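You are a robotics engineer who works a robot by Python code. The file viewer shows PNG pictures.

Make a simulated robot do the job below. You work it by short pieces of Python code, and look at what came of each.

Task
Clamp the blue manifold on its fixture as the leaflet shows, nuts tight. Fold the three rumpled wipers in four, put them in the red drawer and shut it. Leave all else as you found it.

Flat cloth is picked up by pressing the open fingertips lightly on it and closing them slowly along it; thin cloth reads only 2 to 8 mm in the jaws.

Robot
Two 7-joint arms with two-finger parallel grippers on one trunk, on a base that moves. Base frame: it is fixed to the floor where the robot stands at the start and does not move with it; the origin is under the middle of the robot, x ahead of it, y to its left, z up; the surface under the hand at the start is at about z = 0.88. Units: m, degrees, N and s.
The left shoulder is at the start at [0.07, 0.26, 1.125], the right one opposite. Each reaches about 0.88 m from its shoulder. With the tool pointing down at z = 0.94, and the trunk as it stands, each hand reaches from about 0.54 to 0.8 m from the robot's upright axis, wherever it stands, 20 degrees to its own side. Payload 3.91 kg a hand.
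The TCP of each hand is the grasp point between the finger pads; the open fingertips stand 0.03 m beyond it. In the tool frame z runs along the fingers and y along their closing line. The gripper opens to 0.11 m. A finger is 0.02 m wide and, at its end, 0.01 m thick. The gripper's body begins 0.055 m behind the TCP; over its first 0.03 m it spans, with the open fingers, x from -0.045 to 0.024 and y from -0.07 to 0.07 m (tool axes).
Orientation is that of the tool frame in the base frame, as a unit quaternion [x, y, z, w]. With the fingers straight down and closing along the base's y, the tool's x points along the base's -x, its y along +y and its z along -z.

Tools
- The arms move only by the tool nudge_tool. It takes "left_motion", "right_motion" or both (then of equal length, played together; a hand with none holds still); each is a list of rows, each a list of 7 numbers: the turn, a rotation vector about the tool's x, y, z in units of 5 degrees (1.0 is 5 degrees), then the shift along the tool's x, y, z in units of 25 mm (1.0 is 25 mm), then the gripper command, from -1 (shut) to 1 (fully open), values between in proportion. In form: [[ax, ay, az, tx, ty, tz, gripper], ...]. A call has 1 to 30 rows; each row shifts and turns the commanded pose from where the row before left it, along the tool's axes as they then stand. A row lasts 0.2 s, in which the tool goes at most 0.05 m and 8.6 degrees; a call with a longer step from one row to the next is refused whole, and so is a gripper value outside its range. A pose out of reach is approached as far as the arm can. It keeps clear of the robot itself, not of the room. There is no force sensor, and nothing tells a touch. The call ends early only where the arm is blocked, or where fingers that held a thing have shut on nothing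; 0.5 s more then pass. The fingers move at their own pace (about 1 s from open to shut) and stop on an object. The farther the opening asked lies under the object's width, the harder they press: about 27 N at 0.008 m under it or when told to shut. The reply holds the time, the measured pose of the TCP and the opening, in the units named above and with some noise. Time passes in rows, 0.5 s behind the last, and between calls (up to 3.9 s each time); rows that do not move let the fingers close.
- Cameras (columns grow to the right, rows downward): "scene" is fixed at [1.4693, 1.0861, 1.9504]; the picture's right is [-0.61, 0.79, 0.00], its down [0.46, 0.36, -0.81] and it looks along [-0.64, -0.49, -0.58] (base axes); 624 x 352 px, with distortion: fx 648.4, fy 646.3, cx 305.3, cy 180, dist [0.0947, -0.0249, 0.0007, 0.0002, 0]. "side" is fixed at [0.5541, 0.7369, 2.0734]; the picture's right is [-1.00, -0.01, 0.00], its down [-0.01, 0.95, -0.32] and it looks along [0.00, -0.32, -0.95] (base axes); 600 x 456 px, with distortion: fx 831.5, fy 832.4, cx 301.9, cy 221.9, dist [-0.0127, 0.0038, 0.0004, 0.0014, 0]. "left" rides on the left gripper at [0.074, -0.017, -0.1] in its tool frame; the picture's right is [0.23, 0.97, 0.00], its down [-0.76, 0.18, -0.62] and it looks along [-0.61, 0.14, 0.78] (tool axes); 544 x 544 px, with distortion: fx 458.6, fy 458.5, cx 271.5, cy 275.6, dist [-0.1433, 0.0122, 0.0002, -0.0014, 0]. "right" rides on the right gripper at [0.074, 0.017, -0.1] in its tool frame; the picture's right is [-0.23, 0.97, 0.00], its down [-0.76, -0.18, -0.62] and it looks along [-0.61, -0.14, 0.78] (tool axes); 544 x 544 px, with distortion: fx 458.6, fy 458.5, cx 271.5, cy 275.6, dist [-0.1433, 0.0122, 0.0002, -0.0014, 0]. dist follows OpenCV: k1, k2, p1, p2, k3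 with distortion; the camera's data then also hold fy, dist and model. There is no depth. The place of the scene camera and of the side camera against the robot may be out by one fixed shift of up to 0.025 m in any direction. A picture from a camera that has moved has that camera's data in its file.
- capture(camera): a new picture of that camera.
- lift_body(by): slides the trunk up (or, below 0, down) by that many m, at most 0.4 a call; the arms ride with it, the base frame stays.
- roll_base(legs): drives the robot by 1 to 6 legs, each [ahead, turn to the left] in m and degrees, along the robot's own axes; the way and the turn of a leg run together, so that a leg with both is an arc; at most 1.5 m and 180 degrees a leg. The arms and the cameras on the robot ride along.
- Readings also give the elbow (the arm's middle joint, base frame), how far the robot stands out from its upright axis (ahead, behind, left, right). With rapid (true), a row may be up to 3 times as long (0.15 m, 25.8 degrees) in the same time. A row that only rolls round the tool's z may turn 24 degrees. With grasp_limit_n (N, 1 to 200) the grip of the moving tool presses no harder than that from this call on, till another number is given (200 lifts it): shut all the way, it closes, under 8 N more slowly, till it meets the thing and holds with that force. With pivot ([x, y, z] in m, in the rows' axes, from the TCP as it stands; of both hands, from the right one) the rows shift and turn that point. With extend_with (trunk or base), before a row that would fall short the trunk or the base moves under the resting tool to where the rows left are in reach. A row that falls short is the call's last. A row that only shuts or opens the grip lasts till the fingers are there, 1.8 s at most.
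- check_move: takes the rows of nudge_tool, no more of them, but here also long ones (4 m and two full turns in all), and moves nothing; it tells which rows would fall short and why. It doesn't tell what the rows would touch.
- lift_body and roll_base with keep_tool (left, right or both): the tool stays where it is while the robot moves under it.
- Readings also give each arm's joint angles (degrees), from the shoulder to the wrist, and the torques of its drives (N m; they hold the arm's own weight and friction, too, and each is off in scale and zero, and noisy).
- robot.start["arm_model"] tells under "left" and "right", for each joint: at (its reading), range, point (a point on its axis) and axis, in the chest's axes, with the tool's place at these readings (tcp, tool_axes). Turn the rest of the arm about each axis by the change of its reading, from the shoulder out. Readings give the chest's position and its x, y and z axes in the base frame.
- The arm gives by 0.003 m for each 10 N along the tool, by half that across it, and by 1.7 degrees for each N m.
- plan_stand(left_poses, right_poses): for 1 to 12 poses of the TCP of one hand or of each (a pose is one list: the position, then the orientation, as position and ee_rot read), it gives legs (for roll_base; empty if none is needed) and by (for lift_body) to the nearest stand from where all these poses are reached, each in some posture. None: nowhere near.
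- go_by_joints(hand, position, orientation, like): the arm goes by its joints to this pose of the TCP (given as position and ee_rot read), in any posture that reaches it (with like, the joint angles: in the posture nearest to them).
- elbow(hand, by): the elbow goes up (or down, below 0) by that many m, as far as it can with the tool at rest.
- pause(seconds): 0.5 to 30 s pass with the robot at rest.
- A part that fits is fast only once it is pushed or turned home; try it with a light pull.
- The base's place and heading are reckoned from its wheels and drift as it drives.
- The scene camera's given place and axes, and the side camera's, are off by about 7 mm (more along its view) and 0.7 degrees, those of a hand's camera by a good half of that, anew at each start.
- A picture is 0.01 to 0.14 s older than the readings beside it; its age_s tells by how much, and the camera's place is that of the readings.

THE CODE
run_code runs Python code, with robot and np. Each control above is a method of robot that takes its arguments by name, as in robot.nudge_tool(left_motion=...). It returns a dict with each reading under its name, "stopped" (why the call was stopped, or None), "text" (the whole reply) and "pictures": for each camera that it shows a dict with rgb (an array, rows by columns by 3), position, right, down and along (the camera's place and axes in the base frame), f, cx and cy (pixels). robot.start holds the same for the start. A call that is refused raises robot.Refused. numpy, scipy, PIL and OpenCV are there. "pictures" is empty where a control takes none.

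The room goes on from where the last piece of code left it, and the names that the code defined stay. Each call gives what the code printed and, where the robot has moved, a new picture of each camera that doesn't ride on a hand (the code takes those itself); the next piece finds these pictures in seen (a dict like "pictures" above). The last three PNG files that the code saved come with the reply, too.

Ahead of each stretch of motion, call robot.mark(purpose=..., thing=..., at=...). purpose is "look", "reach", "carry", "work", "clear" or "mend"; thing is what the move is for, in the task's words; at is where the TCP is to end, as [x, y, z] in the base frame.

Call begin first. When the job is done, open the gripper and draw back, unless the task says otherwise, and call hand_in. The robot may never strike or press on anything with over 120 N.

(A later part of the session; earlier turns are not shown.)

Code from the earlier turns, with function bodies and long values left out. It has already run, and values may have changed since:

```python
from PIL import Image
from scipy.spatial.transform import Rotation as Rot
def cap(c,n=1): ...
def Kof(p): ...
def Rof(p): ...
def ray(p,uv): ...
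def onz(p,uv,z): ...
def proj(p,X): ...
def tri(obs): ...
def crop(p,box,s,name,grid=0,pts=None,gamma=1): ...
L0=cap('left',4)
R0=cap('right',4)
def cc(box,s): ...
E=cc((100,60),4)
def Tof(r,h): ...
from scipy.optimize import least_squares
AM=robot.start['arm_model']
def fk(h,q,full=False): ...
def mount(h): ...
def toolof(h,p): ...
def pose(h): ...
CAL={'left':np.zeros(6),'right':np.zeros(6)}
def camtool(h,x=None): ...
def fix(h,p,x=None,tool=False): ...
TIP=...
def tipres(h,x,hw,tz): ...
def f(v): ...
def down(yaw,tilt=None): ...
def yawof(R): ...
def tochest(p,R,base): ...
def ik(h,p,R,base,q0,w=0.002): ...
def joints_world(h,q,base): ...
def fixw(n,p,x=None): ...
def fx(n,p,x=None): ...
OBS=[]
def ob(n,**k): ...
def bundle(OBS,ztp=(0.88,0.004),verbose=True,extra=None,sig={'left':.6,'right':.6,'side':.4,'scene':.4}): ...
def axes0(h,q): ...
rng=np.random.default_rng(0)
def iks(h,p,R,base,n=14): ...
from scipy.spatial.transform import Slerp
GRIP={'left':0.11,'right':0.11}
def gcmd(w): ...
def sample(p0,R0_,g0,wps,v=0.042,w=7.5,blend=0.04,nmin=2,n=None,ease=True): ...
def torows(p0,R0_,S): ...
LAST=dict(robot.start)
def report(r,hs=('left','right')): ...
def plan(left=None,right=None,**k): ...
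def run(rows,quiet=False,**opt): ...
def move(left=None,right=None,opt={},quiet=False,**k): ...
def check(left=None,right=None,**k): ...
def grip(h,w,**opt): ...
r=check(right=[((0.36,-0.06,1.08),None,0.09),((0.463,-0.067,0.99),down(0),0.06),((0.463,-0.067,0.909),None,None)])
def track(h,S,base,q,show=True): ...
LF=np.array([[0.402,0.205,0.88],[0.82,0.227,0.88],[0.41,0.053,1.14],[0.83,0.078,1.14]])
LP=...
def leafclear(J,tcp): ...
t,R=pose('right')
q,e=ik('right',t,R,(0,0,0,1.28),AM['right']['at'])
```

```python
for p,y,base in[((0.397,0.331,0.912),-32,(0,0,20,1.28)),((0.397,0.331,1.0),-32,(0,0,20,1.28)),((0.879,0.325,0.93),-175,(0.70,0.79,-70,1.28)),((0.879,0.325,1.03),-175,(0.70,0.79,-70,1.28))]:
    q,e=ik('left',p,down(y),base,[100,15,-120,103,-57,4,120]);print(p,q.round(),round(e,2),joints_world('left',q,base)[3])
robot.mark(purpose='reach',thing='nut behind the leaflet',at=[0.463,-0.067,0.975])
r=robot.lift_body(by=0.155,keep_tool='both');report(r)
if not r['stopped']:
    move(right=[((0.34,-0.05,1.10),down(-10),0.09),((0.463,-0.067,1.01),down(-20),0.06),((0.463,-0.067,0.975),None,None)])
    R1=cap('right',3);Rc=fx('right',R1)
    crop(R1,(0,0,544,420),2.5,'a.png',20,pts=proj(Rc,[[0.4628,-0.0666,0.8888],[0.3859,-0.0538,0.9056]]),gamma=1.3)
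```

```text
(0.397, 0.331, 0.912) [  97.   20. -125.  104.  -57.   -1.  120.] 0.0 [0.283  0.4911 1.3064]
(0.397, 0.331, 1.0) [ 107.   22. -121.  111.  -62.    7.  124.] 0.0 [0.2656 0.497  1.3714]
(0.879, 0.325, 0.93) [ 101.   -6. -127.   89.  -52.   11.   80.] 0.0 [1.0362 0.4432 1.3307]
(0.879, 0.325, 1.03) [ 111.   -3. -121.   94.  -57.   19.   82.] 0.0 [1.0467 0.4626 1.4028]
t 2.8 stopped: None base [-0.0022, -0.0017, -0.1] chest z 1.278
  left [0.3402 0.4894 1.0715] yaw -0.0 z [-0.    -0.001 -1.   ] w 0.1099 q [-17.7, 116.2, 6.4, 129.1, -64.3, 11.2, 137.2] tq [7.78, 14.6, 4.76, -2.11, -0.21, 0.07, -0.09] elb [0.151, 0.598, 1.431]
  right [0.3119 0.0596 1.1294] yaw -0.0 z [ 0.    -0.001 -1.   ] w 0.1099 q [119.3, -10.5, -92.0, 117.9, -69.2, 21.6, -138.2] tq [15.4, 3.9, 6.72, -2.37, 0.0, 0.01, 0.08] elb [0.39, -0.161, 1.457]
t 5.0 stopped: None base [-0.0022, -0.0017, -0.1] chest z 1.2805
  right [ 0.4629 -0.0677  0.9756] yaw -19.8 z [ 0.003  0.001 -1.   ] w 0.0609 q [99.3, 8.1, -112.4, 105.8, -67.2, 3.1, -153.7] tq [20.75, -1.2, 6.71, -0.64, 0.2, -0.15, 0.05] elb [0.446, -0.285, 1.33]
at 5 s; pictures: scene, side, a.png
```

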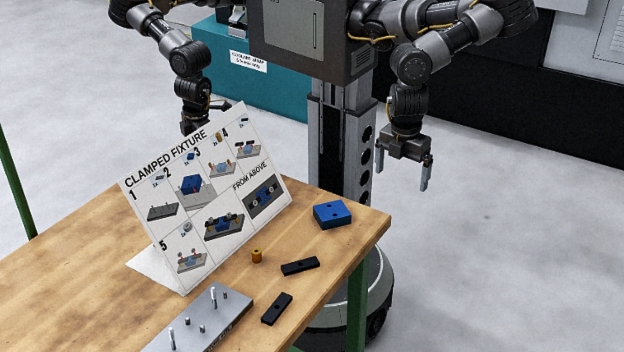

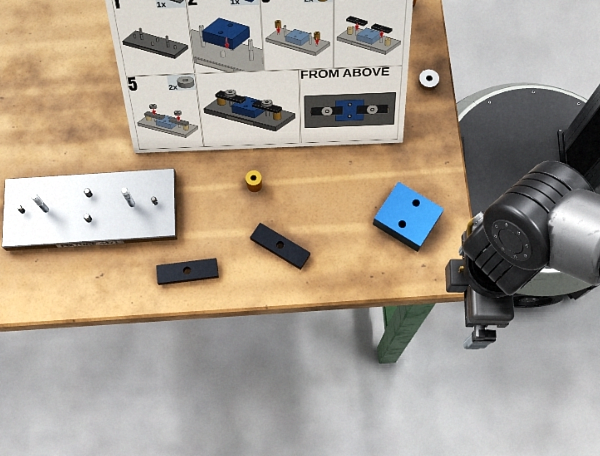

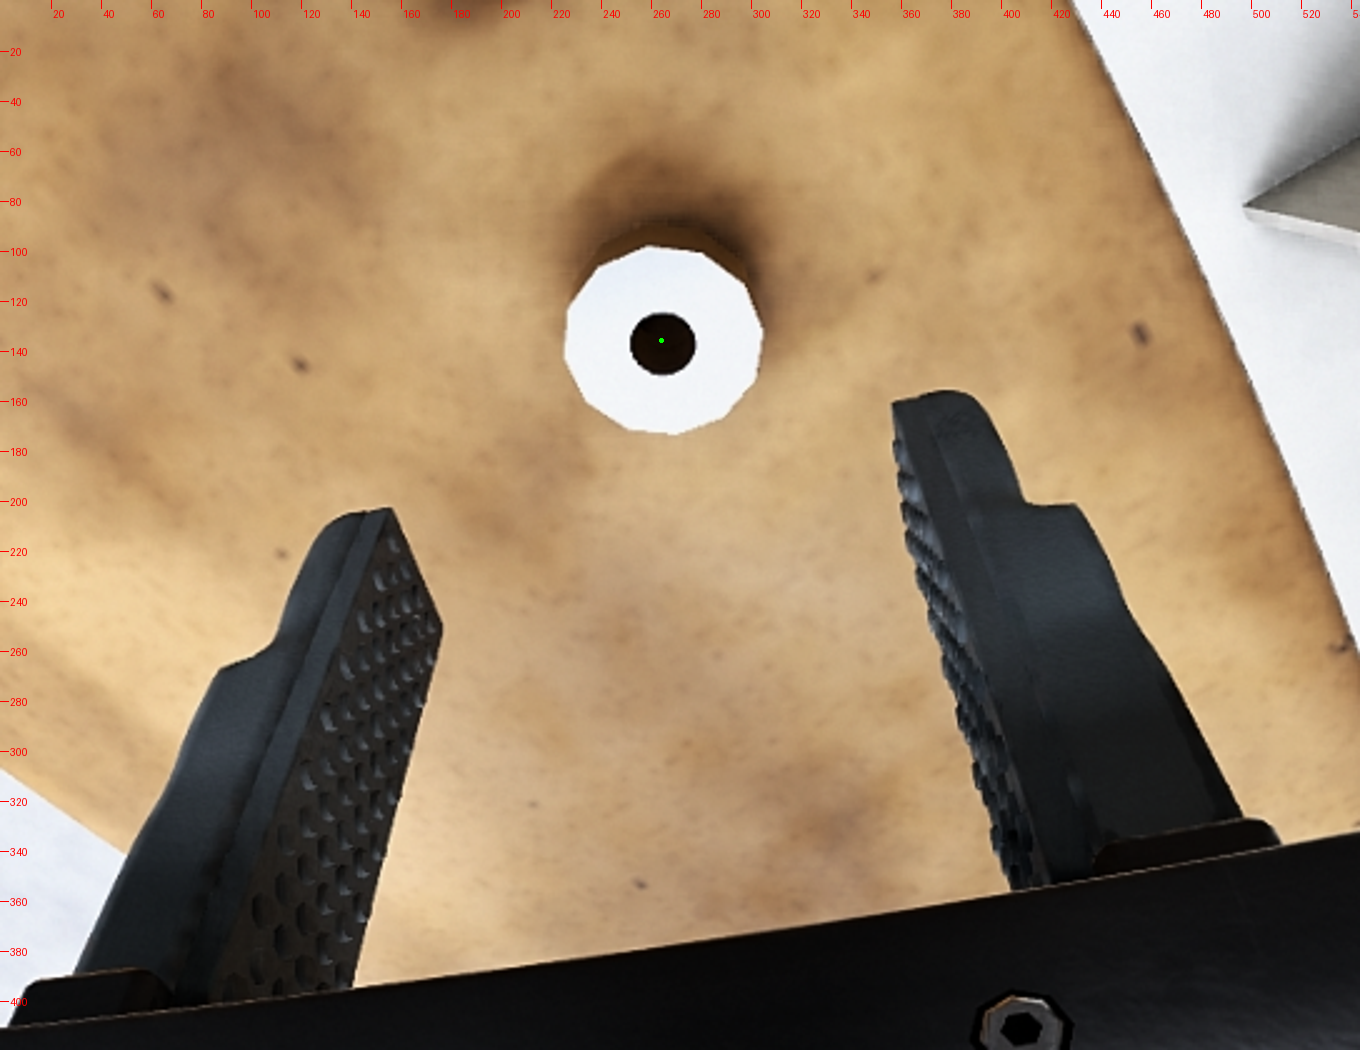

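```python
from scipy import ndimage as ndi
def edges(p,uv,rmin,rmax,chan=None,sign=1,n=120,first=False):
    """radial sub-pixel edge points round uv; sign=+1: darker inside"""
    g=p['rgb'].astype(float); g=g.mean(2) if chan is None else (g@np.array(chan,float))
    g=ndi.gaussian_filter(g,.6); out=[];rs=np.arange(rmin,rmax,.1)
    for a in np.linspace(0,2*np.pi,n,endpoint=False):
        v=ndi.map_coordinates(g,[uv[1]+rs*np.sin(a),uv[0]+rs*np.cos(a)],order=3,mode='nearest',prefilter=False)
        d=np.gradient(v)*sign;k=int(np.argmax(d)); out.append((uv[0]+rs[k]*np.cos(a),uv[1]+rs[k]*np.sin(a),d[k]))
    return np.array(out)
def circ(P):
    c0=P.mean(0);s=least_squares(lambda v:(np.linalg.norm(P-v[:2],axis=1)-v[2])*1000,[*c0,np.linalg.norm(P-c0,axis=1).mean()],loss='cauchy',f_scale=.15)
    return s.x[:2],s.x[2],np.median(np.abs(s.fun))
def hole(pc,uv,z,r,sign=1,chan=None,lo=.55,hi=1.5):
    X=onz(pc,uv,z); rp=r*pc['f']/np.linalg.norm(X-pc['position'])
    for i in range(2):
        e=edges(pc,uv,lo*rp,hi*rp,chan,sign,n=60); c,rr,res=circ(onz(pc,e[:,:2],z)[:,:2]); uv=proj(pc,[*c,z])
    return np.r_[c,z],rr,uv,res
def gon(pc,uv,z,r=0.0155):
    X=onz(pc,uv,z); rp=r*pc['f']/np.linalg.norm(X-pc['position'])
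    e=edges(pc,uv,.65*rp,1.3*rp,[0,0,1],-1,n=240);P=onz(pc,e[:,:2],z)[:,:2];best=None
    for a0 in(0,10,20):
        def f(v):
            d=P-v[:2];a=np.radians(v[3]+30*np.arange(12));return ((d@np.array([np.cos(a),np.sin(a)])).max(1)-v[2])*1000
        s=least_squares(f,[*X[:2],r,a0],loss='cauchy',f_scale=.1,x_scale=[.001,.001,.001,3])
        if best is None or s.cost<best.cost:best=s
    return best.x[:2],best.x[2],best.x[3]%30,np.median(np.abs(best.fun))
I=cc((0,0),2.5)
h1=hole(Rc,I(663,344),0.889,.005);print(h1,gon(Rc,I(663,344),0.889))
Rc0=fx('right',R0);h0=hole(Rc0,E(282,794),.889,.005);print(h0,gon(Rc0,E(282,794),.889),gon(Rc0,E(926,193),.891))
OBS+=[('nut2','right',R1,h1[2]),('nut2','right',R0,h0[2]),('t_9','right',R1,np.array(I(1141,334))),('t_9','right',R0,np.array(E(632,858))),('t_10','right',R1,np.array(I(875,276))),('t_10','right',R0,np.array(E(448,776)))]
TIP['right']+=[(0.061,-1,1,I(391,507)),(0.061,-1,-1,I(443,630)),(0.061,1,1,I(892,402))]
X,ZT=bundle(OBS,verbose=False);print(X['nut2'],X['nut1'],ZT,CAL)
```

```text
(array([ 0.4633, -0.0667,  0.889 ]), np.float64(0.005355581115104248), array([264.6752, 137.2881]), np.float64(0.028832764314194303)) (array([ 0.4634, -0.0667]), np.float64(0.015983964672951045), np.float64(19.958891874095272), np.float64(0.02967381801330729))
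(array([ 0.463 , -0.0666,  0.889 ]), np.float64(0.005011954884852427), array([170.0148, 258.2469]), np.float64(0.10483118819023521)) (array([ 0.4631, -0.0666]), np.float64(0.015947564607370072), np.float64(20.822548667235033), np.float64(0.10925123500491775)) (array([0.3588, 0.0973]), np.float64(0.015676757655807037), np.float64(20.453758363611033), np.float64(0.045972999425426125))
[ 0.4628 -0.0663  0.8912] [0.3594 0.0969 0.8916] 0.8762254895152447 {'left': array([-0.0018,  0.0046, -0.0009, -0.0026, -0.0034, -0.    ]), 'right': array([-0.0042,  0.0021,  0.0074, -0.0015, -0.0045, -0.0031])}
at 5 s; pictures: none, as the robot has not moved
```

```python
robot.mark(purpose='reach',thing='nut behind the leaflet',at=[0.4628,-0.0663,0.9095])
move(right=[((0.4628,-0.0663,0.94),down(-9.8),0.052),((0.4628,-0.0663,0.9095),None,0.048)],v=0.03)
R2=cap('right',2)
grip('right',0.0)
R3=cap('right',2)
a=crop(R2,(130,100,430,330),3,None,20,gamma=1.2);b=crop(R3,(130,100,430,330),3,None,20,gamma=1.2)
def side_by(ims,name):
    W=sum(i.width for i in ims);Hh=max(i.height for i in ims);o=Image.new('RGB',(W,Hh));x=0
    for i in ims:o.paste(i,(x,0));x+=i.width
    o.save(name)
side_by([a,b],'a.png')
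S1=cap('scene',6);D1=cap('side',6)
side_by([crop(S1,(360,40,470,200),6,None,10,gamma=.7),crop(D1,(430,170,560,360),5,None,10,gamma=.7)],'b.png')
```

```text
t 6.3 stopped: None base [-0.0022, -0.0017, -0.1] chest z 1.2806
  right [ 0.4628 -0.0663  0.9103] yaw -9.9 z [-0.    -0.001 -1.   ] w 0.0481 q [92.7, 6.2, -117.3, 100.5, -63.0, -2.2, -167.0] tq [21.31, -1.53, 6.18, 0.26, 0.19, -0.18, 0.06] elb [0.449, -0.274, 1.284]
t 7.2 stopped: None base [-0.0022, -0.0017, -0.1] chest z 1.2805
  right [ 0.4624 -0.0663  0.9102] yaw -9.9 z [-0.    -0.001 -1.   ] w 0.0299 q [92.7, 6.3, -117.3, 100.6, -63.0, -2.3, -166.9] tq [20.47, -2.43, 6.44, -0.06, 0.03, -0.09, 0.03] elb [0.449, -0.274, 1.284]
at 7 s; pictures: scene, side, a.png, b.png
```

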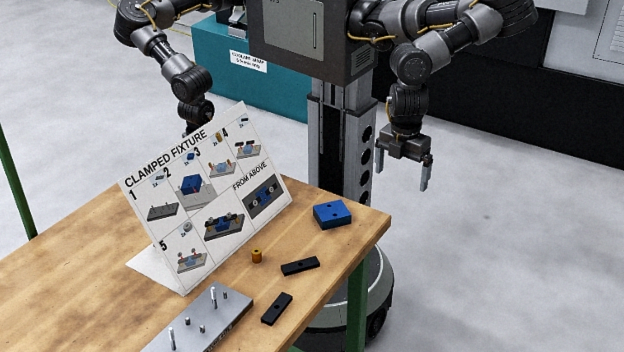

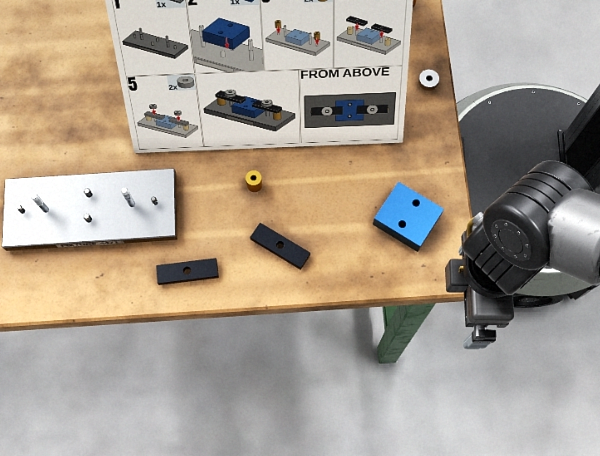

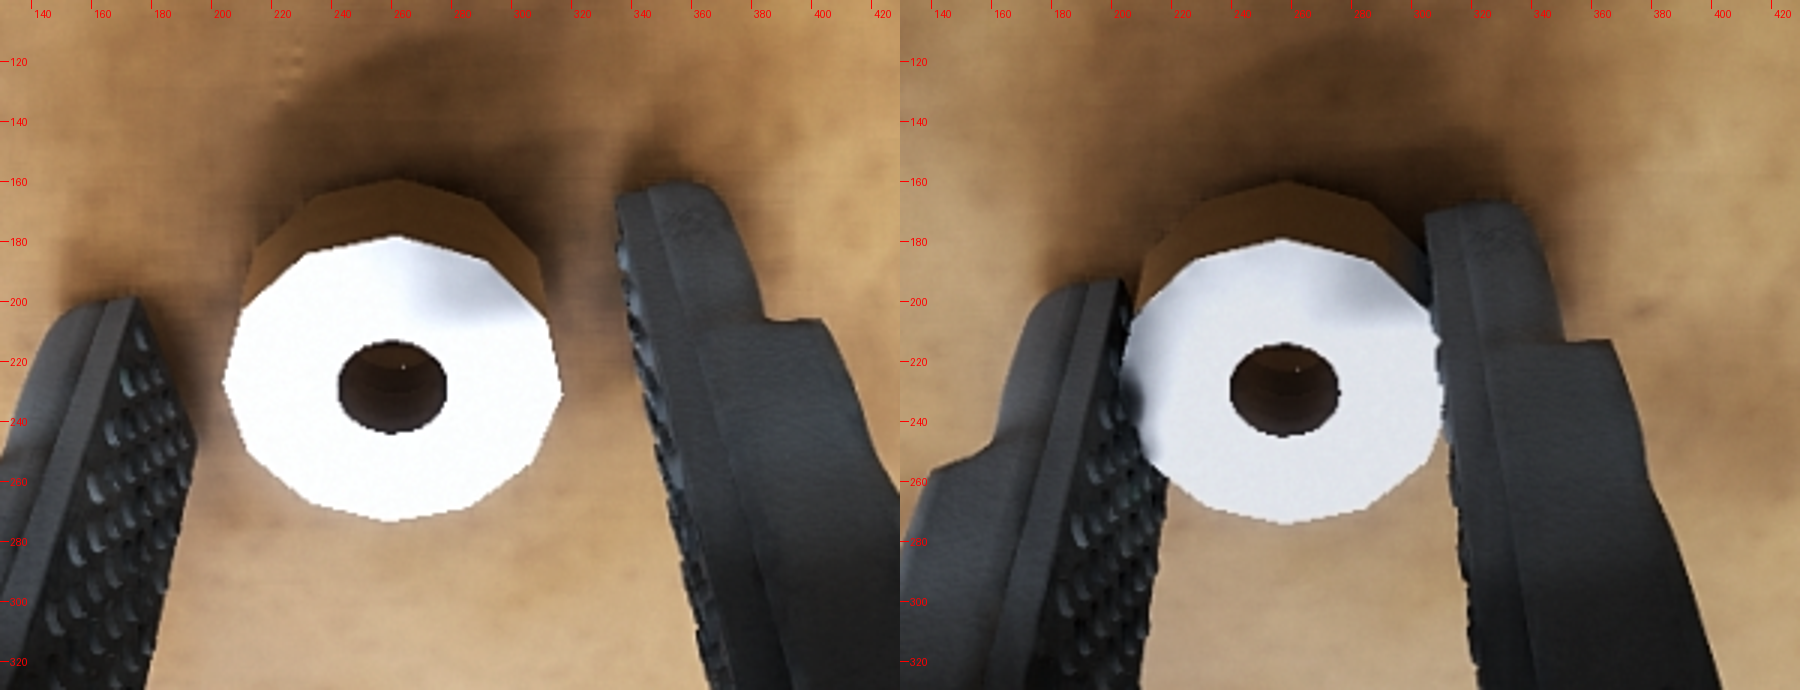

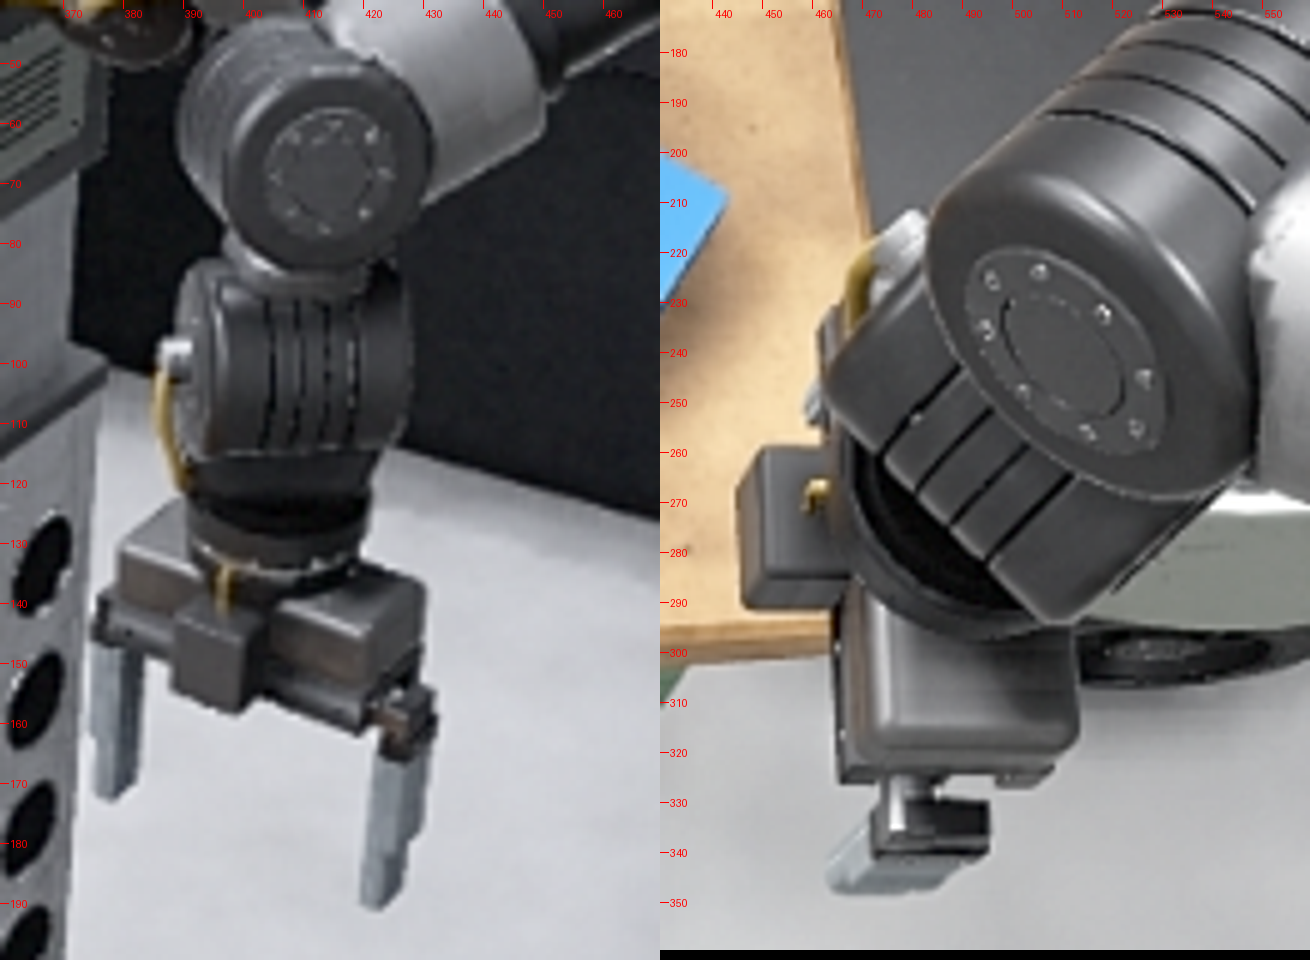

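```python
h2=hole(fx('right',R2),(260.3,228.5),0.8912,.0053);print(h2)
OBS.append(('nut2','right',R2,h2[2]))
TIP['right']+=[(0.0481,-1,1,(175.0,198.3)),(0.0481,-1,-1,(195,247))]
h3=hole(fx('right',R3),(257.7,229.4),0.8912,.0053);print(h3)
HELD={'left':[],'right':[(h3[2],0.019)]}   # pixel of a part centred by the jaws, its tool z
def tipres(h,x,hw,tz):
    q=fix(h,L0,x,True)
    r=[proj(q,[sx*hw,sy*w/2,tz])-uv for w,sy,sx,uv in TIP[h]]
    r+=[[onz(q,uv,z)[1]/0.00015] for uv,z in HELD[h]]
    return np.concatenate(r)
X,ZT=bundle(OBS,verbose=False);print(X['nut2'],X['nut1'],ZT,CAL);print(onz(fix('right',R3,tool=True),h3[2],0.019))
t,R=pose('right');q=LAST['right_joint angles']
o=track('right',sample(t,R,0,[((0.463,-0.066,0.975),None,None),((0.315,-0.05,1.01),down(-15),None)]),(0,0,0,1.28),q)
q=o[-1][0]
for hd in(10,20):
    J=joints_world('right',q,(0,0,hd,1.28));tc=Rot.from_euler('z',hd,degrees=True).apply([0.315,-0.05,1.01]);print(tc,J[3],leafclear(J,tc))
o=track('right',sample(tc,down(5),0,[((0.32,0.17,0.99),None,None),((0.365,0.23,0.95),None,None),((0.365,0.23,0.91),None,None)]),(0,0,20,1.28),q)
```

```text
(array([ 0.4636, -0.0664,  0.8912]), np.float64(0.005348601530046044), array([260.3894, 228.9919]), np.float64(0.0349321211475101))
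(array([ 0.4632, -0.0673,  0.8912]), np.float64(0.0053552109532710905), array([257.7562, 229.9271]), np.float64(0.030184822265496083))
[ 0.4622 -0.0656  0.8918] [0.3595 0.0967 0.8907] 0.8750905614694005 {'left': array([-0.0016,  0.0047,  0.0006, -0.0014, -0.0045,  0.0003]), 'right': array([-0.0041,  0.0025,  0.0092,  0.    , -0.0057, -0.0029])}
[ 0.0002 -0.0003  0.019 ]
[ 0.463 -0.066  0.929] [  95.    7. -116.  102.  -64.   -0. -166.] 0.0 [ 0.449 -0.276  1.298] leaf 0.122
[ 0.458 -0.066  0.962] [  98.    7. -114.  105.  -66.    2. -163.] 0.0 [ 0.447 -0.28   1.323] leaf 0.121
[ 0.428 -0.062  0.983] [ 101.    7. -112.  113.  -67.    2. -155.] 0.0 [ 0.445 -0.279  1.339] leaf 0.116
[ 0.392 -0.058  0.992] [ 101.    6. -110.  120.  -68.    1. -145.] 0.0 [ 0.444 -0.27   1.345] leaf 0.113
[ 0.355 -0.054  1.001] [ 103.    4. -108.  127.  -69.   -0. -135.] 0.0 [ 0.442 -0.254  1.353] leaf 0.120
[ 0.328 -0.051  1.007] [ 103.    1. -107.  132.  -69.   -1. -127.] 0.0 [ 0.441 -0.238  1.359] leaf 0.133
[ 0.315 -0.05   1.01 ] [ 104.   -0. -106.  134.  -69.   -1. -123.] 0.0 [ 0.439 -0.229  1.362] leaf 0.140
[0.3189 0.0055 1.01  ] [ 0.4724 -0.1494  1.3623] 0.10276364036649838
[0.3131 0.0608 1.01  ] [ 0.4911 -0.0652  1.3623] 0.09636636509748198
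[0.314 0.078 1.007] [ 103.   -2. -106.  130.  -69.   -0. -125.] 0.0 [ 0.487 -0.055  1.359] leaf 0.094
[0.316 0.109 1.001] [ 103.   -5. -107.  124.  -69.    1. -128.] 0.0 [ 0.479 -0.037  1.353] leaf 0.092
[0.319 0.144 0.994] [ 102.   -8. -107.  116.  -68.    3. -132.] 0.0 [ 0.468 -0.017  1.347] leaf 0.096
[0.328 0.176 0.984] [ 101.  -11. -108.  107.  -67.    4. -137.] 0.0 [0.458 0.    1.338] leaf 0.099
[0.344 0.203 0.968] [  99.  -14. -111.   98.  -66.    6. -143.] 0.0 [0.45  0.013 1.326] leaf 0.098
[0.361 0.225 0.947] [  97.  -16. -114.   90.  -64.    7. -149.] 0.0 [0.442 0.025 1.31 ] leaf 0.096
[0.365 0.23  0.922] [  94.  -17. -116.   86.  -63.    6. -151.] 0.0 [0.439 0.031 1.292] leaf 0.087
[0.365 0.23  0.91 ] [  93.  -18. -117.   85.  -62.    5. -152.] 0.0 [0.438 0.033 1.283] leaf 0.081
at 7 s; pictures: none, as the robot has not moved
```

```python
Rc=fx('right',R2);v=onz(Rc,(262,177.8),0.8918);print(v,[ (z,np.linalg.norm(proj(Rc,[v[0],v[1],z])-(263,158.7)).round(1)) for z in(0.875,0.876,0.877,0.878,0.879)])
robot.mark(purpose='carry',thing='nut behind the leaflet',at=[0.365,0.23,0.91])
r=move(right=[((0.463,-0.066,0.975),None,0),((0.315,-0.05,1.01),down(-15),0)])
if not r['stopped']:
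    r=robot.roll_base(legs=[[0,20]]);report(r)
R4=cap('right',3);L1=cap('left',3)
Rc=fx('right',R4)
side_by([crop(R4,(0,0,544,544),1.6,None,40,pts=proj(Rc,[X[k] for k in['nut1','leafR','t_5','t_6','mh1','mh2','mc3','mc4']]+[[0.365,0.23,0.877]])),crop(L1,(0,0,544,544),1.6,None,40)],'a.png')
```

```text
[ 0.4477 -0.0587  0.8918] [(0.875, np.float64(6.9)), (0.876, np.float64(5.5)), (0.877, np.float64(4.1)), (0.878, np.float64(2.7)), (0.879, np.float64(1.2))]
t 9.0 stopped: None base [-0.0022, -0.0017, -0.1] chest z 1.2792
  right [ 0.315  -0.0495  1.0103] yaw -14.9 z [-0.001 -0.002 -1.   ] w 0.029 q [103.8, -0.2, -106.1, 134.2, -68.9, -0.9, -122.9] tq [16.58, -0.16, 5.66, -0.2, 0.17, 0.02, 0.0] elb [0.439, -0.229, 1.361]
t 10.9 stopped: None base [-0.0006, 0.0016, 20.2] chest z 1.2793
  left [0.1481 0.5776 1.072 ] yaw 20.3 z [ 0.    -0.001 -1.   ] w 0.1099 q [-17.7, 116.1, 6.4, 129.2, -64.3, 11.1, 137.3] tq [7.84, 13.97, 4.87, -2.64, -0.12, -0.04, -0.14] elb [-0.066, 0.614, 1.432]
  right [0.3128 0.0629 1.0106] yaw 5.4 z [-0.001 -0.003 -1.   ] w 0.029 q [103.8, -0.1, -106.0, 134.2, -68.9, -0.8, -123.0] tq [17.04, -0.7, 5.64, 0.14, 0.01, -0.03, 0.14] elb [0.492, -0.063, 1.361]
at 11 s; pictures: scene, side, a.png
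```

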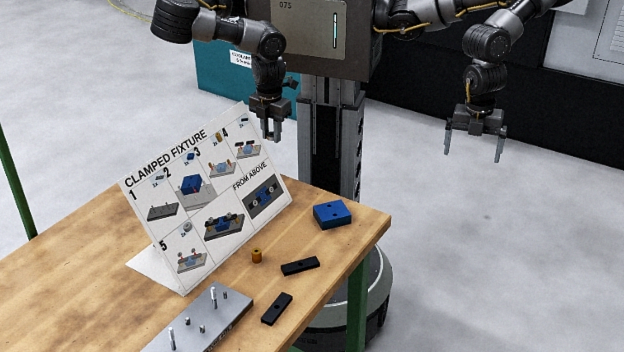

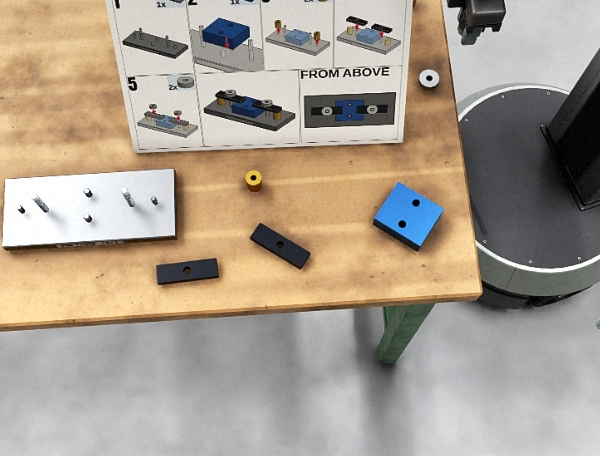

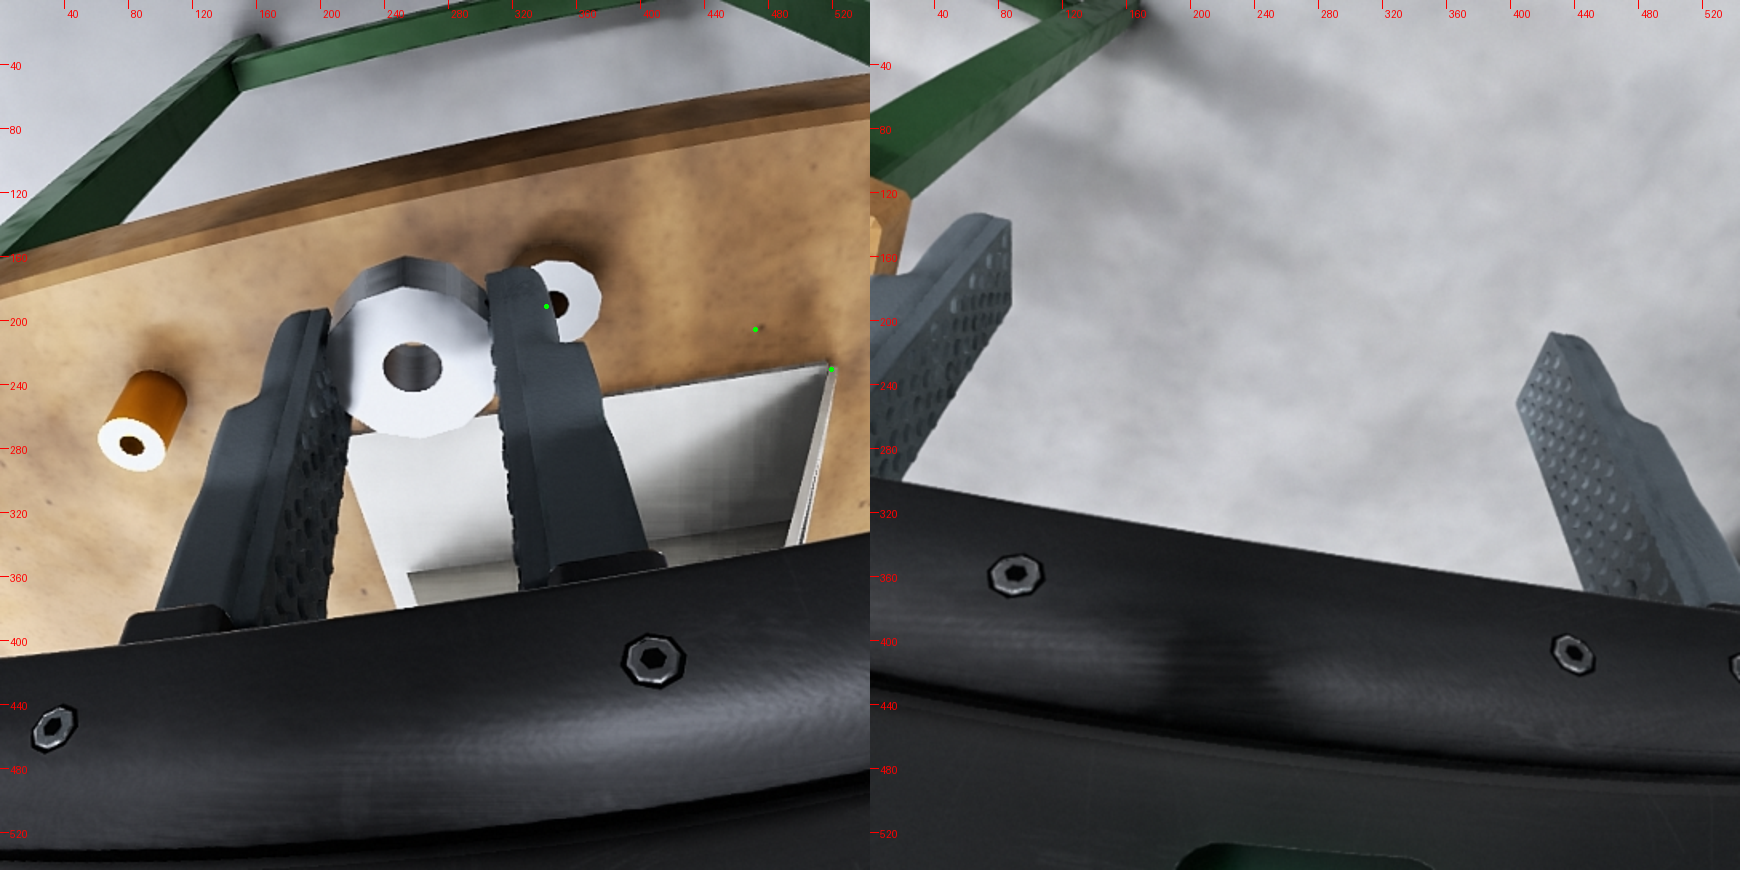

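```python
robot.mark(purpose='carry',thing='nut behind the leaflet',at=[0.365,0.23,0.9105])
r=move(right=[((0.32,0.17,0.99),None,0),((0.365,0.23,0.955),down(5),0),((0.365,0.23,0.9105),None,0)])
R5=cap('right',2)
if not r['stopped']:
    robot.mark(purpose='clear',thing='nut behind the leaflet',at=[0.365,0.23,0.9105])
    grip('right',0.05)
    R6=cap('right',2)
    t,R=pose('right');q=LAST['right_joint angles']
    W=[((0.365,0.23,0.96),None,None),((0.315,0.16,1.0),None,None),((0.31,0.0,1.0),down(0),None),((0.386,-0.053,1.0),None,None),((0.386,-0.053,0.975),None,None)]
    o=track('right',sample(t,R,0.05,W),(0,0,20.2,1.28),q)
    side_by([crop(R5,(100,60,480,380),2.3,None,20),crop(R6,(100,60,480,380),2.3,None,20)],'a.png')
```

```text
t 13.0 stopped: None base [-0.0006, 0.0016, 20.2] chest z 1.2793
  right [0.3662 0.2295 0.9106] yaw 4.9 z [-0.002  0.002 -1.   ] w 0.029 q [92.0, -16.6, -116.0, 85.3, -63.5, 4.0, -152.2] tq [18.82, -2.02, 6.53, -0.13, 0.17, -0.12, 0.15] elb [0.442, 0.03, 1.278]
t 13.8 stopped: None base [-0.0006, 0.0016, 20.2] chest z 1.2793
  right [0.365  0.2293 0.9102] yaw 4.9 z [-0.002  0.001 -1.   ] w 0.0499 q [92.0, -16.7, -116.0, 85.4, -63.5, 3.9, -152.0] tq [19.37, -1.67, 6.32, -0.61, 0.14, -0.1, 0.06] elb [0.442, 0.03, 1.278]
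[0.365 0.23  0.929] [  94.  -16. -114.   87.  -65.    5. -151.] 0.0 [0.442 0.028 1.292] leaf 0.089
[0.358 0.221 0.96 ] [  97.  -15. -111.   92.  -67.    7. -148.] 0.0 [0.447 0.02  1.315] leaf 0.100
[0.34  0.195 0.98 ] [ 100.  -12. -108.  101.  -68.    5. -141.] 0.0 [0.456 0.007 1.33 ] leaf 0.100
[0.322 0.164 0.994] [ 101.  -10. -106.  111.  -69.    4. -135.] 0.0 [ 0.463 -0.007  1.342] leaf 0.101
[0.314 0.128 1.   ] [ 102.   -7. -106.  120.  -69.    2. -128.] 0.0 [ 0.474 -0.025  1.348] leaf 0.097
[0.313 0.09  1.   ] [ 102.   -3. -106.  128.  -69.   -1. -123.] 0.0 [ 0.485 -0.046  1.35 ] leaf 0.095
[0.312 0.052 1.   ] [ 102.    0. -107.  136.  -69.   -3. -119.] 0.0 [ 0.495 -0.066  1.351] leaf 0.098
[0.315 0.014 1.   ] [ 102.    4. -109.  142.  -69.   -6. -115.] 0.0 [ 0.505 -0.091  1.352] leaf 0.103
[ 0.335 -0.017  1.   ] [ 111.    7. -122.  144.  -56.   -9. -122.] 0.01 [ 0.5   -0.115  1.401] leaf 0.102
[ 0.366 -0.039  0.999] [ 111.   15. -124.  143.  -56.   -8. -131.] 0.0 [ 0.512 -0.165  1.399] leaf 0.102
[ 0.386 -0.053  0.988] [ 110.   19. -127.  141.  -56.   -9. -137.] 0.0 [ 0.519 -0.193  1.387] leaf 0.109
[ 0.386 -0.053  0.975] [ 108.   19. -127.  140.  -56.  -11. -138.] 0.0 [ 0.522 -0.19   1.374] leaf 0.109
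at 14 s; pictures: scene, side, a.png
```

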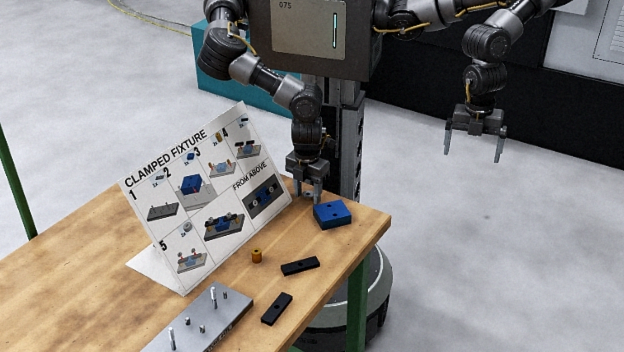

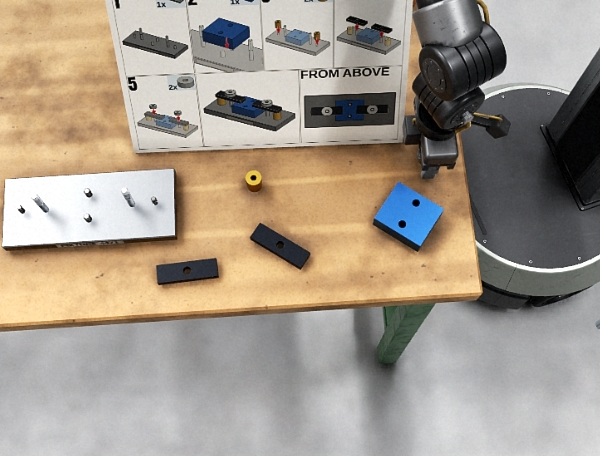

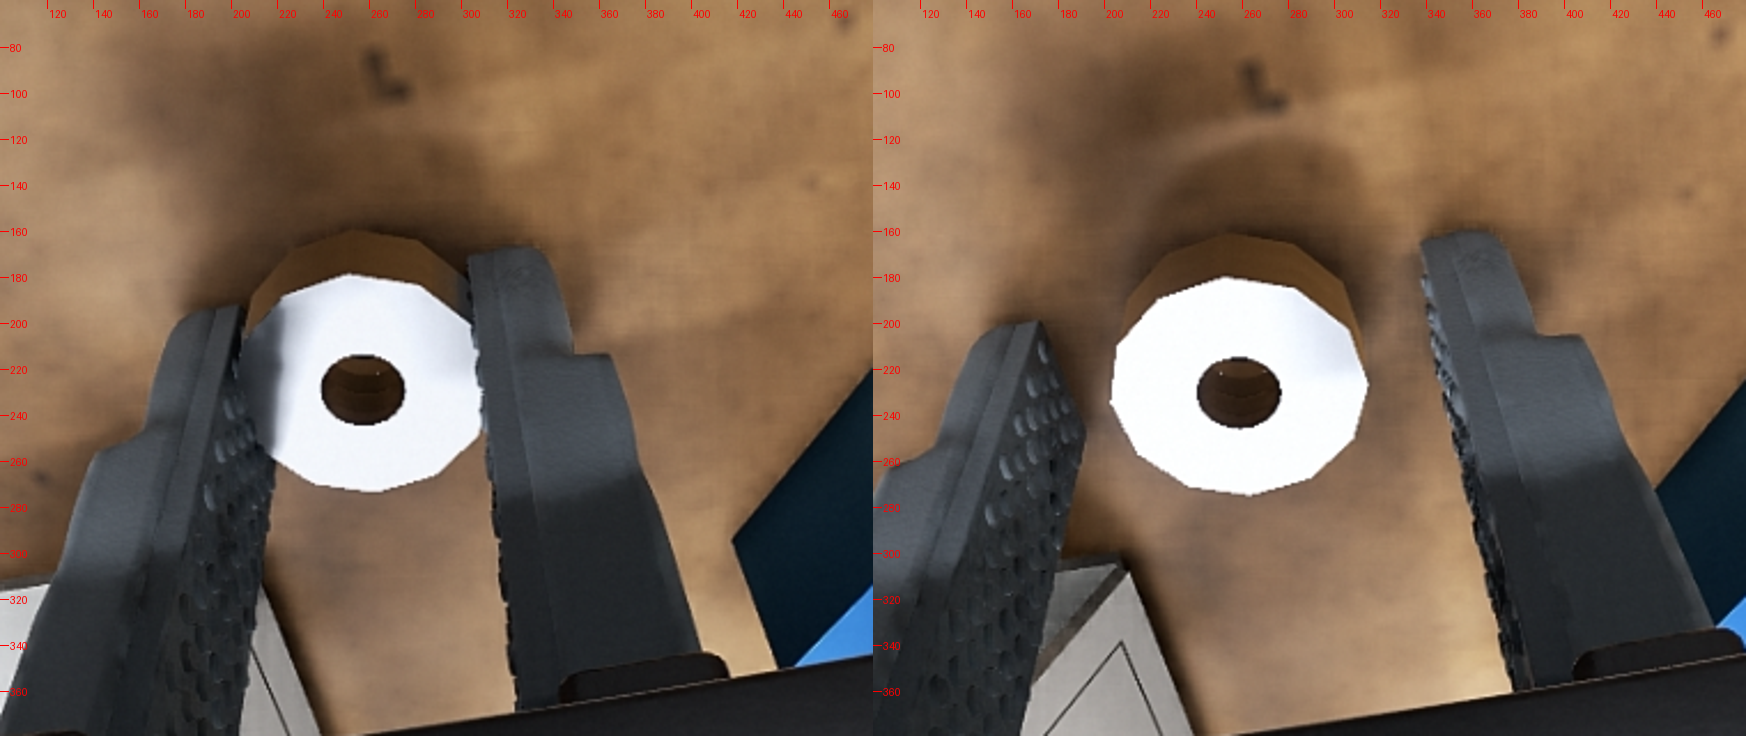

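```python
sp2=onz(fx('right',R4),(82,278),0.907);print(sp2)
W=[((0.365,0.23,0.955),None,None),((0.32,0.16,0.975),None,None),((0.322,0.02,0.975),down(0),None),((sp2[0],sp2[1],0.97),None,0.046)]
rows,S=plan(right=W);o=track('right',S['right'],(0,0,20.2,1.28),LAST['right_joint angles'],show=False);print([round(leafclear(a[2],s[0]),3) for a,s in zip(o,S['right'])],[round(a[0][3]) for a in o])
r=check(right=W)
if r['every row is in reach']:
    robot.mark(purpose='reach',thing='spacer behind the leaflet',at=[float(sp2[0]),float(sp2[1]),0.97])
    move(right=W)
    R7=cap('right',3);Rc=fx('right',R7)
    crop(R7,(0,0,544,420),2.5,'a.png',20,pts=proj(Rc,[sp2]),gamma=1.3)
```

```text
[ 0.3855 -0.0507  0.907 ]
[np.float64(0.09), np.float64(0.095), np.float64(0.092), np.float64(0.089), np.float64(0.087), np.float64(0.088), np.float64(0.087), np.float64(0.089), np.float64(0.099), np.float64(0.107)] [87, 94, 105, 115, 124, 132, 138, 140, 140, 139]
10 rows; every row is in reach
at 14 s; pictures: scene, side
```

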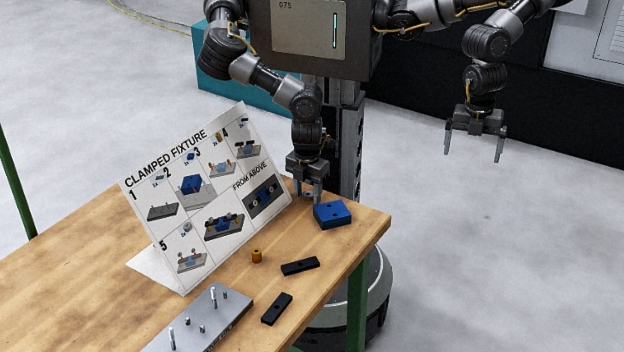

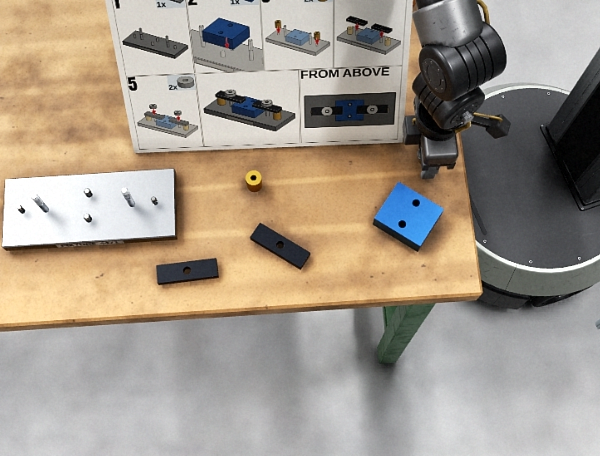

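```python
def ok(r): return 'every row is in reach' in r['text']
robot.mark(purpose='reach',thing='spacer behind the leaflet',at=[float(sp2[0]),float(sp2[1]),0.97])
move(right=W)
R7=cap('right',3);Rc=fx('right',R7)
crop(R7,(0,0,544,420),2.5,'a.png',20,pts=proj(Rc,[sp2]),gamma=1.3)
base=(0,0,20.2,1.28)
qa=np.array(LAST['left_joint angles'])
for like in([110,25,-120,115,-62,7,120],[60,35,-60,110,-70,-40,60],[20,30,-20,100,-30,-90,-40]):
    qb,e=ik('left',(0.39,0.34,1.02),down(-32),base,like);print(qb.round(),e)
    for s in np.linspace(0,1,7):
        q=qa+(qb-qa)*s;t,R=fk('left',q);Rb=Rot.from_euler('z',20.2,degrees=True);print('  ',Rb.apply(t)+[0,0,1.28],Rb.apply(R[:,2]).round(2),joints_world('left',q,base)[3])
```

```text
t 16.3 stopped: None base [-0.0006, 0.0016, 20.2] chest z 1.2792
  right [ 0.3862 -0.051   0.9704] yaw 0.2 z [ 0.003  0.005 -1.   ] w 0.047 q [99.4, 23.0, -115.9, 139.7, -68.6, -11.2, -137.2] tq [16.93, -2.82, 5.12, 1.16, 0.02, -0.13, 0.12] elb [0.533, -0.21, 1.325]
[ 110.   24. -120.  112.  -63.    9.  124.] 5.4207728161276214e-05
   [0.1514 0.5763 1.0742] [ 0.  0. -1.] [-0.0653  0.6133  1.4326]
   [0.1377 0.5652 1.0244] [ 0.14 -0.19 -0.97] [-0.1286  0.6273  1.3445]
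   [0.1811 0.5049 0.9738] [ 0.23 -0.4  -0.89] [-0.1131  0.6355  1.2462]
   [0.2517 0.4189 0.9549] [ 0.2  -0.56 -0.8 ] [-0.0284  0.6356  1.1852]
   [0.3106 0.34   0.9634] [ 0.07 -0.58 -0.81] [0.0896 0.6193 1.1916]
   [0.3501 0.3056 0.9813] [-0.03 -0.39 -0.92] [0.1953 0.5775 1.2668]
   [0.39 0.34 1.02] [ 0.  0. -1.] [0.2527 0.5054 1.3857]
[ 96.  28. -97. 111. -84.   3. 120.] 0.0012452513501257196
   [0.1514 0.5763 1.0742] [ 0.  0. -1.] [-0.0653  0.6133  1.4326]
   [0.1323 0.5774 1.0305] [ 0.11 -0.14 -0.98] [-0.1255  0.6272  1.3498]
   [0.1619 0.5346 0.9792] [ 0.17 -0.31 -0.93] [-0.1183  0.635   1.2552]
   [0.2249 0.4662 0.9512] [ 0.16 -0.45 -0.88] [-0.0484  0.6351  1.1863]
   [0.2911 0.3951 0.9539] [ 0.07 -0.47 -0.88] [0.0596 0.6218 1.1708]
   [0.3444 0.3469 0.9775] [-0.01 -0.33 -0.94] [0.1704 0.5878 1.2165]
   [0.39 0.34 1.02] [ 0. -0. -1.] [0.2511 0.5278 1.3101]
[  19.   -3.  -10.  113.    0. -115.  -42.] 12.906923891672992
   [0.1514 0.5763 1.0742] [ 0.  0. -1.] [-0.0653  0.6133  1.4326]
   [0.2327 0.594  1.039 ] [ 0.47  0.04 -0.88] [-0.1175  0.6343  1.3161]
   [0.2982 0.6145 1.0256] [ 0.73  0.21 -0.65] [-0.1303  0.6209  1.1886]
   [0.3387 0.6235 1.0048] [ 0.75  0.43 -0.51] [-0.1021  0.5747  1.0703]
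   [0.3672 0.5921 0.9648] [ 0.61  0.54 -0.59] [-0.0399  0.5001  0.9801]
   [0.3984 0.4984 0.9275] [ 0.44  0.41 -0.8 ] [0.0421 0.4037 0.9318]
   [0.427  0.3464 0.9337] [ 0.29  0.05 -0.96] [0.1251 0.2942 0.932 ]
at 16 s; pictures: scene, side, a.png
```

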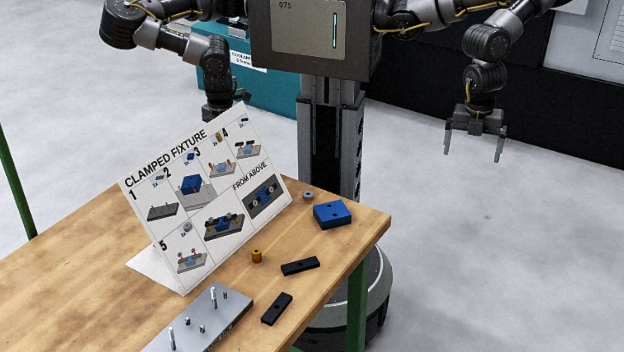

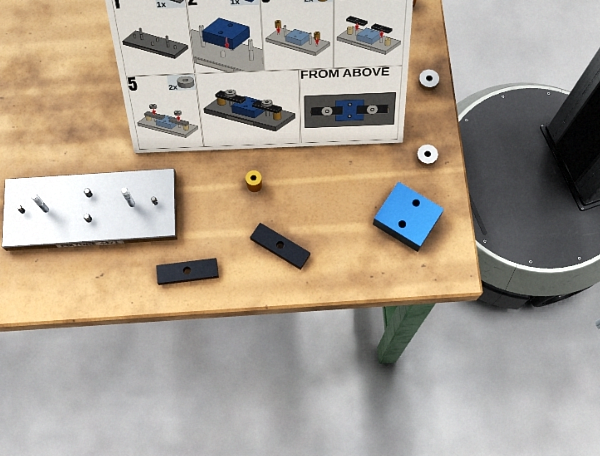

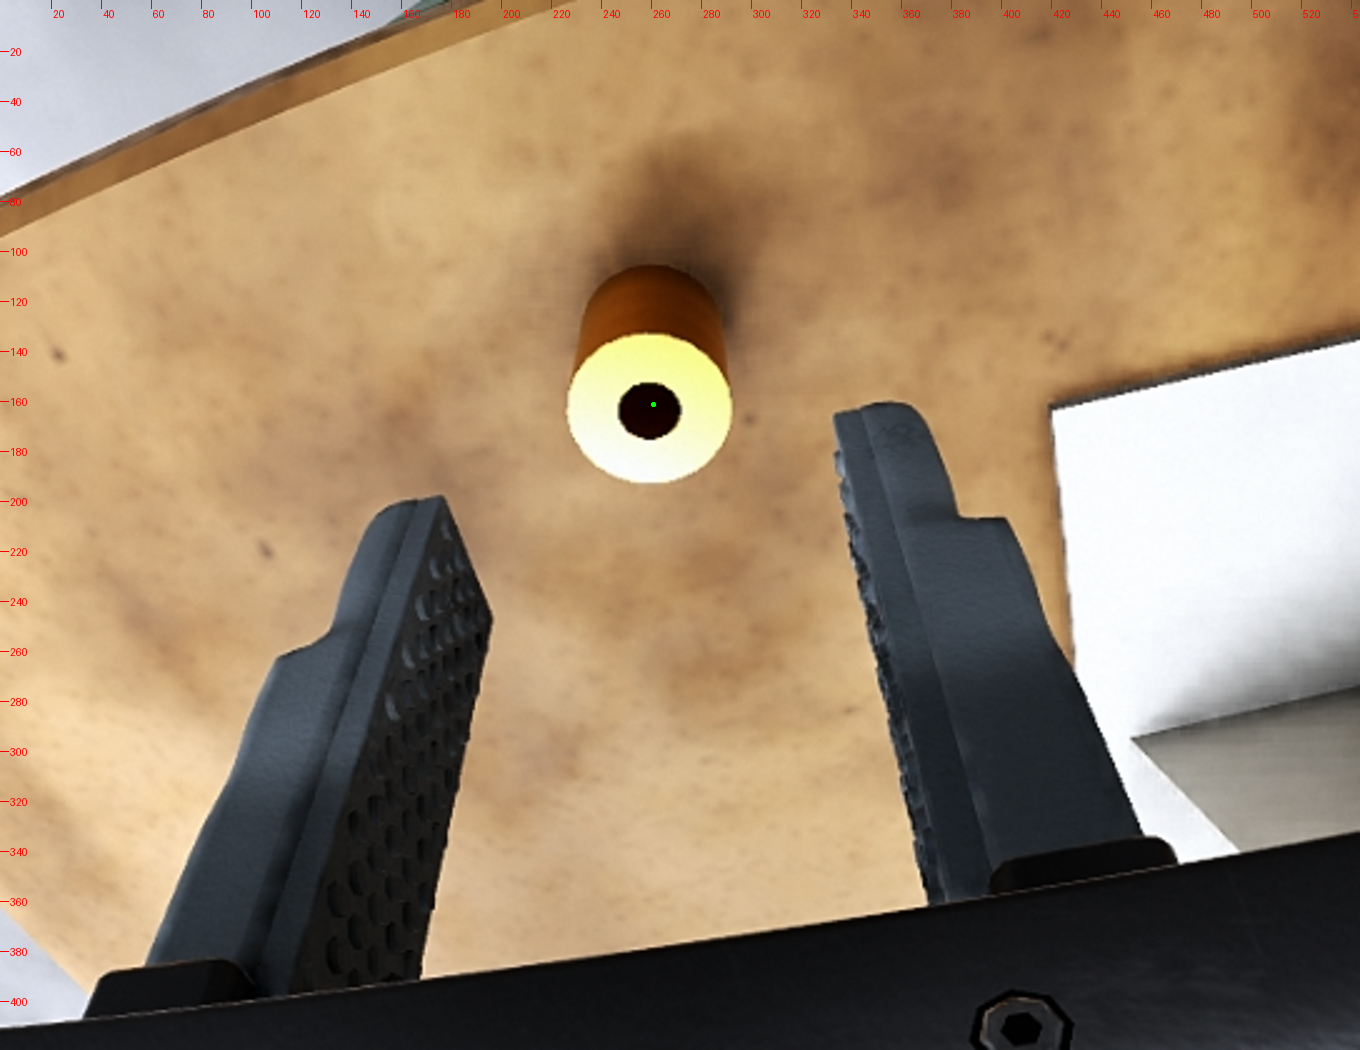

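```python
qb,e=ik('left',(0.385,0.345,1.05),down(-32),base,[110,25,-118,115,-64,7,120]);print(qb,e)
robot.mark(purpose='reach',thing='blue manifold',at=[0.385,0.345,1.05])
try:
    r=robot.go_by_joints(hand='left',position=[0.385,0.345,1.05],orientation=list(map(float,Rot.from_matrix(down(-32)).as_quat())),like=list(map(float,qb)));report(r)
except robot.Refused as e: print('refused',e)
L2=cap('left',3);R8=cap('right',3);Lc=fx('left',L2)
crop(L2,(0,0,544,420),2.5,'a.png',20,pts=proj(Lc,[X[k] for k in['mh1','mh2','mc1','mc2','mc3','mc4','t_8','t_3','t_1','t_2']]))
```

```text
[ 112.3813   25.5702 -117.3574  114.1771  -66.2107   11.4919  123.957 ] 6.503774741154285e-05
t 21.2 stopped: None base [-0.0006, 0.0016, 20.2] chest z 1.2799
  left [0.3841 0.3455 1.0496] yaw -32.0 z [-0.001 -0.003 -1.   ] w 0.1099 q [113.1, 25.2, -118.5, 114.1, -65.0, 11.8, 124.0] tq [18.95, -2.45, 5.01, -2.53, -0.02, -0.04, -0.1] elb [0.239, 0.511, 1.405]
  right [ 0.3864 -0.0507  0.9703] yaw 0.2 z [ 0.003  0.004 -1.   ] w 0.047 q [99.3, 22.9, -115.9, 139.6, -68.7, -11.3, -137.2] tq [17.6, -1.79, 5.22, 1.56, 0.09, -0.14, 0.15] elb [0.533, -0.21, 1.325]
at 21 s; pictures: scene, side, a.png
```

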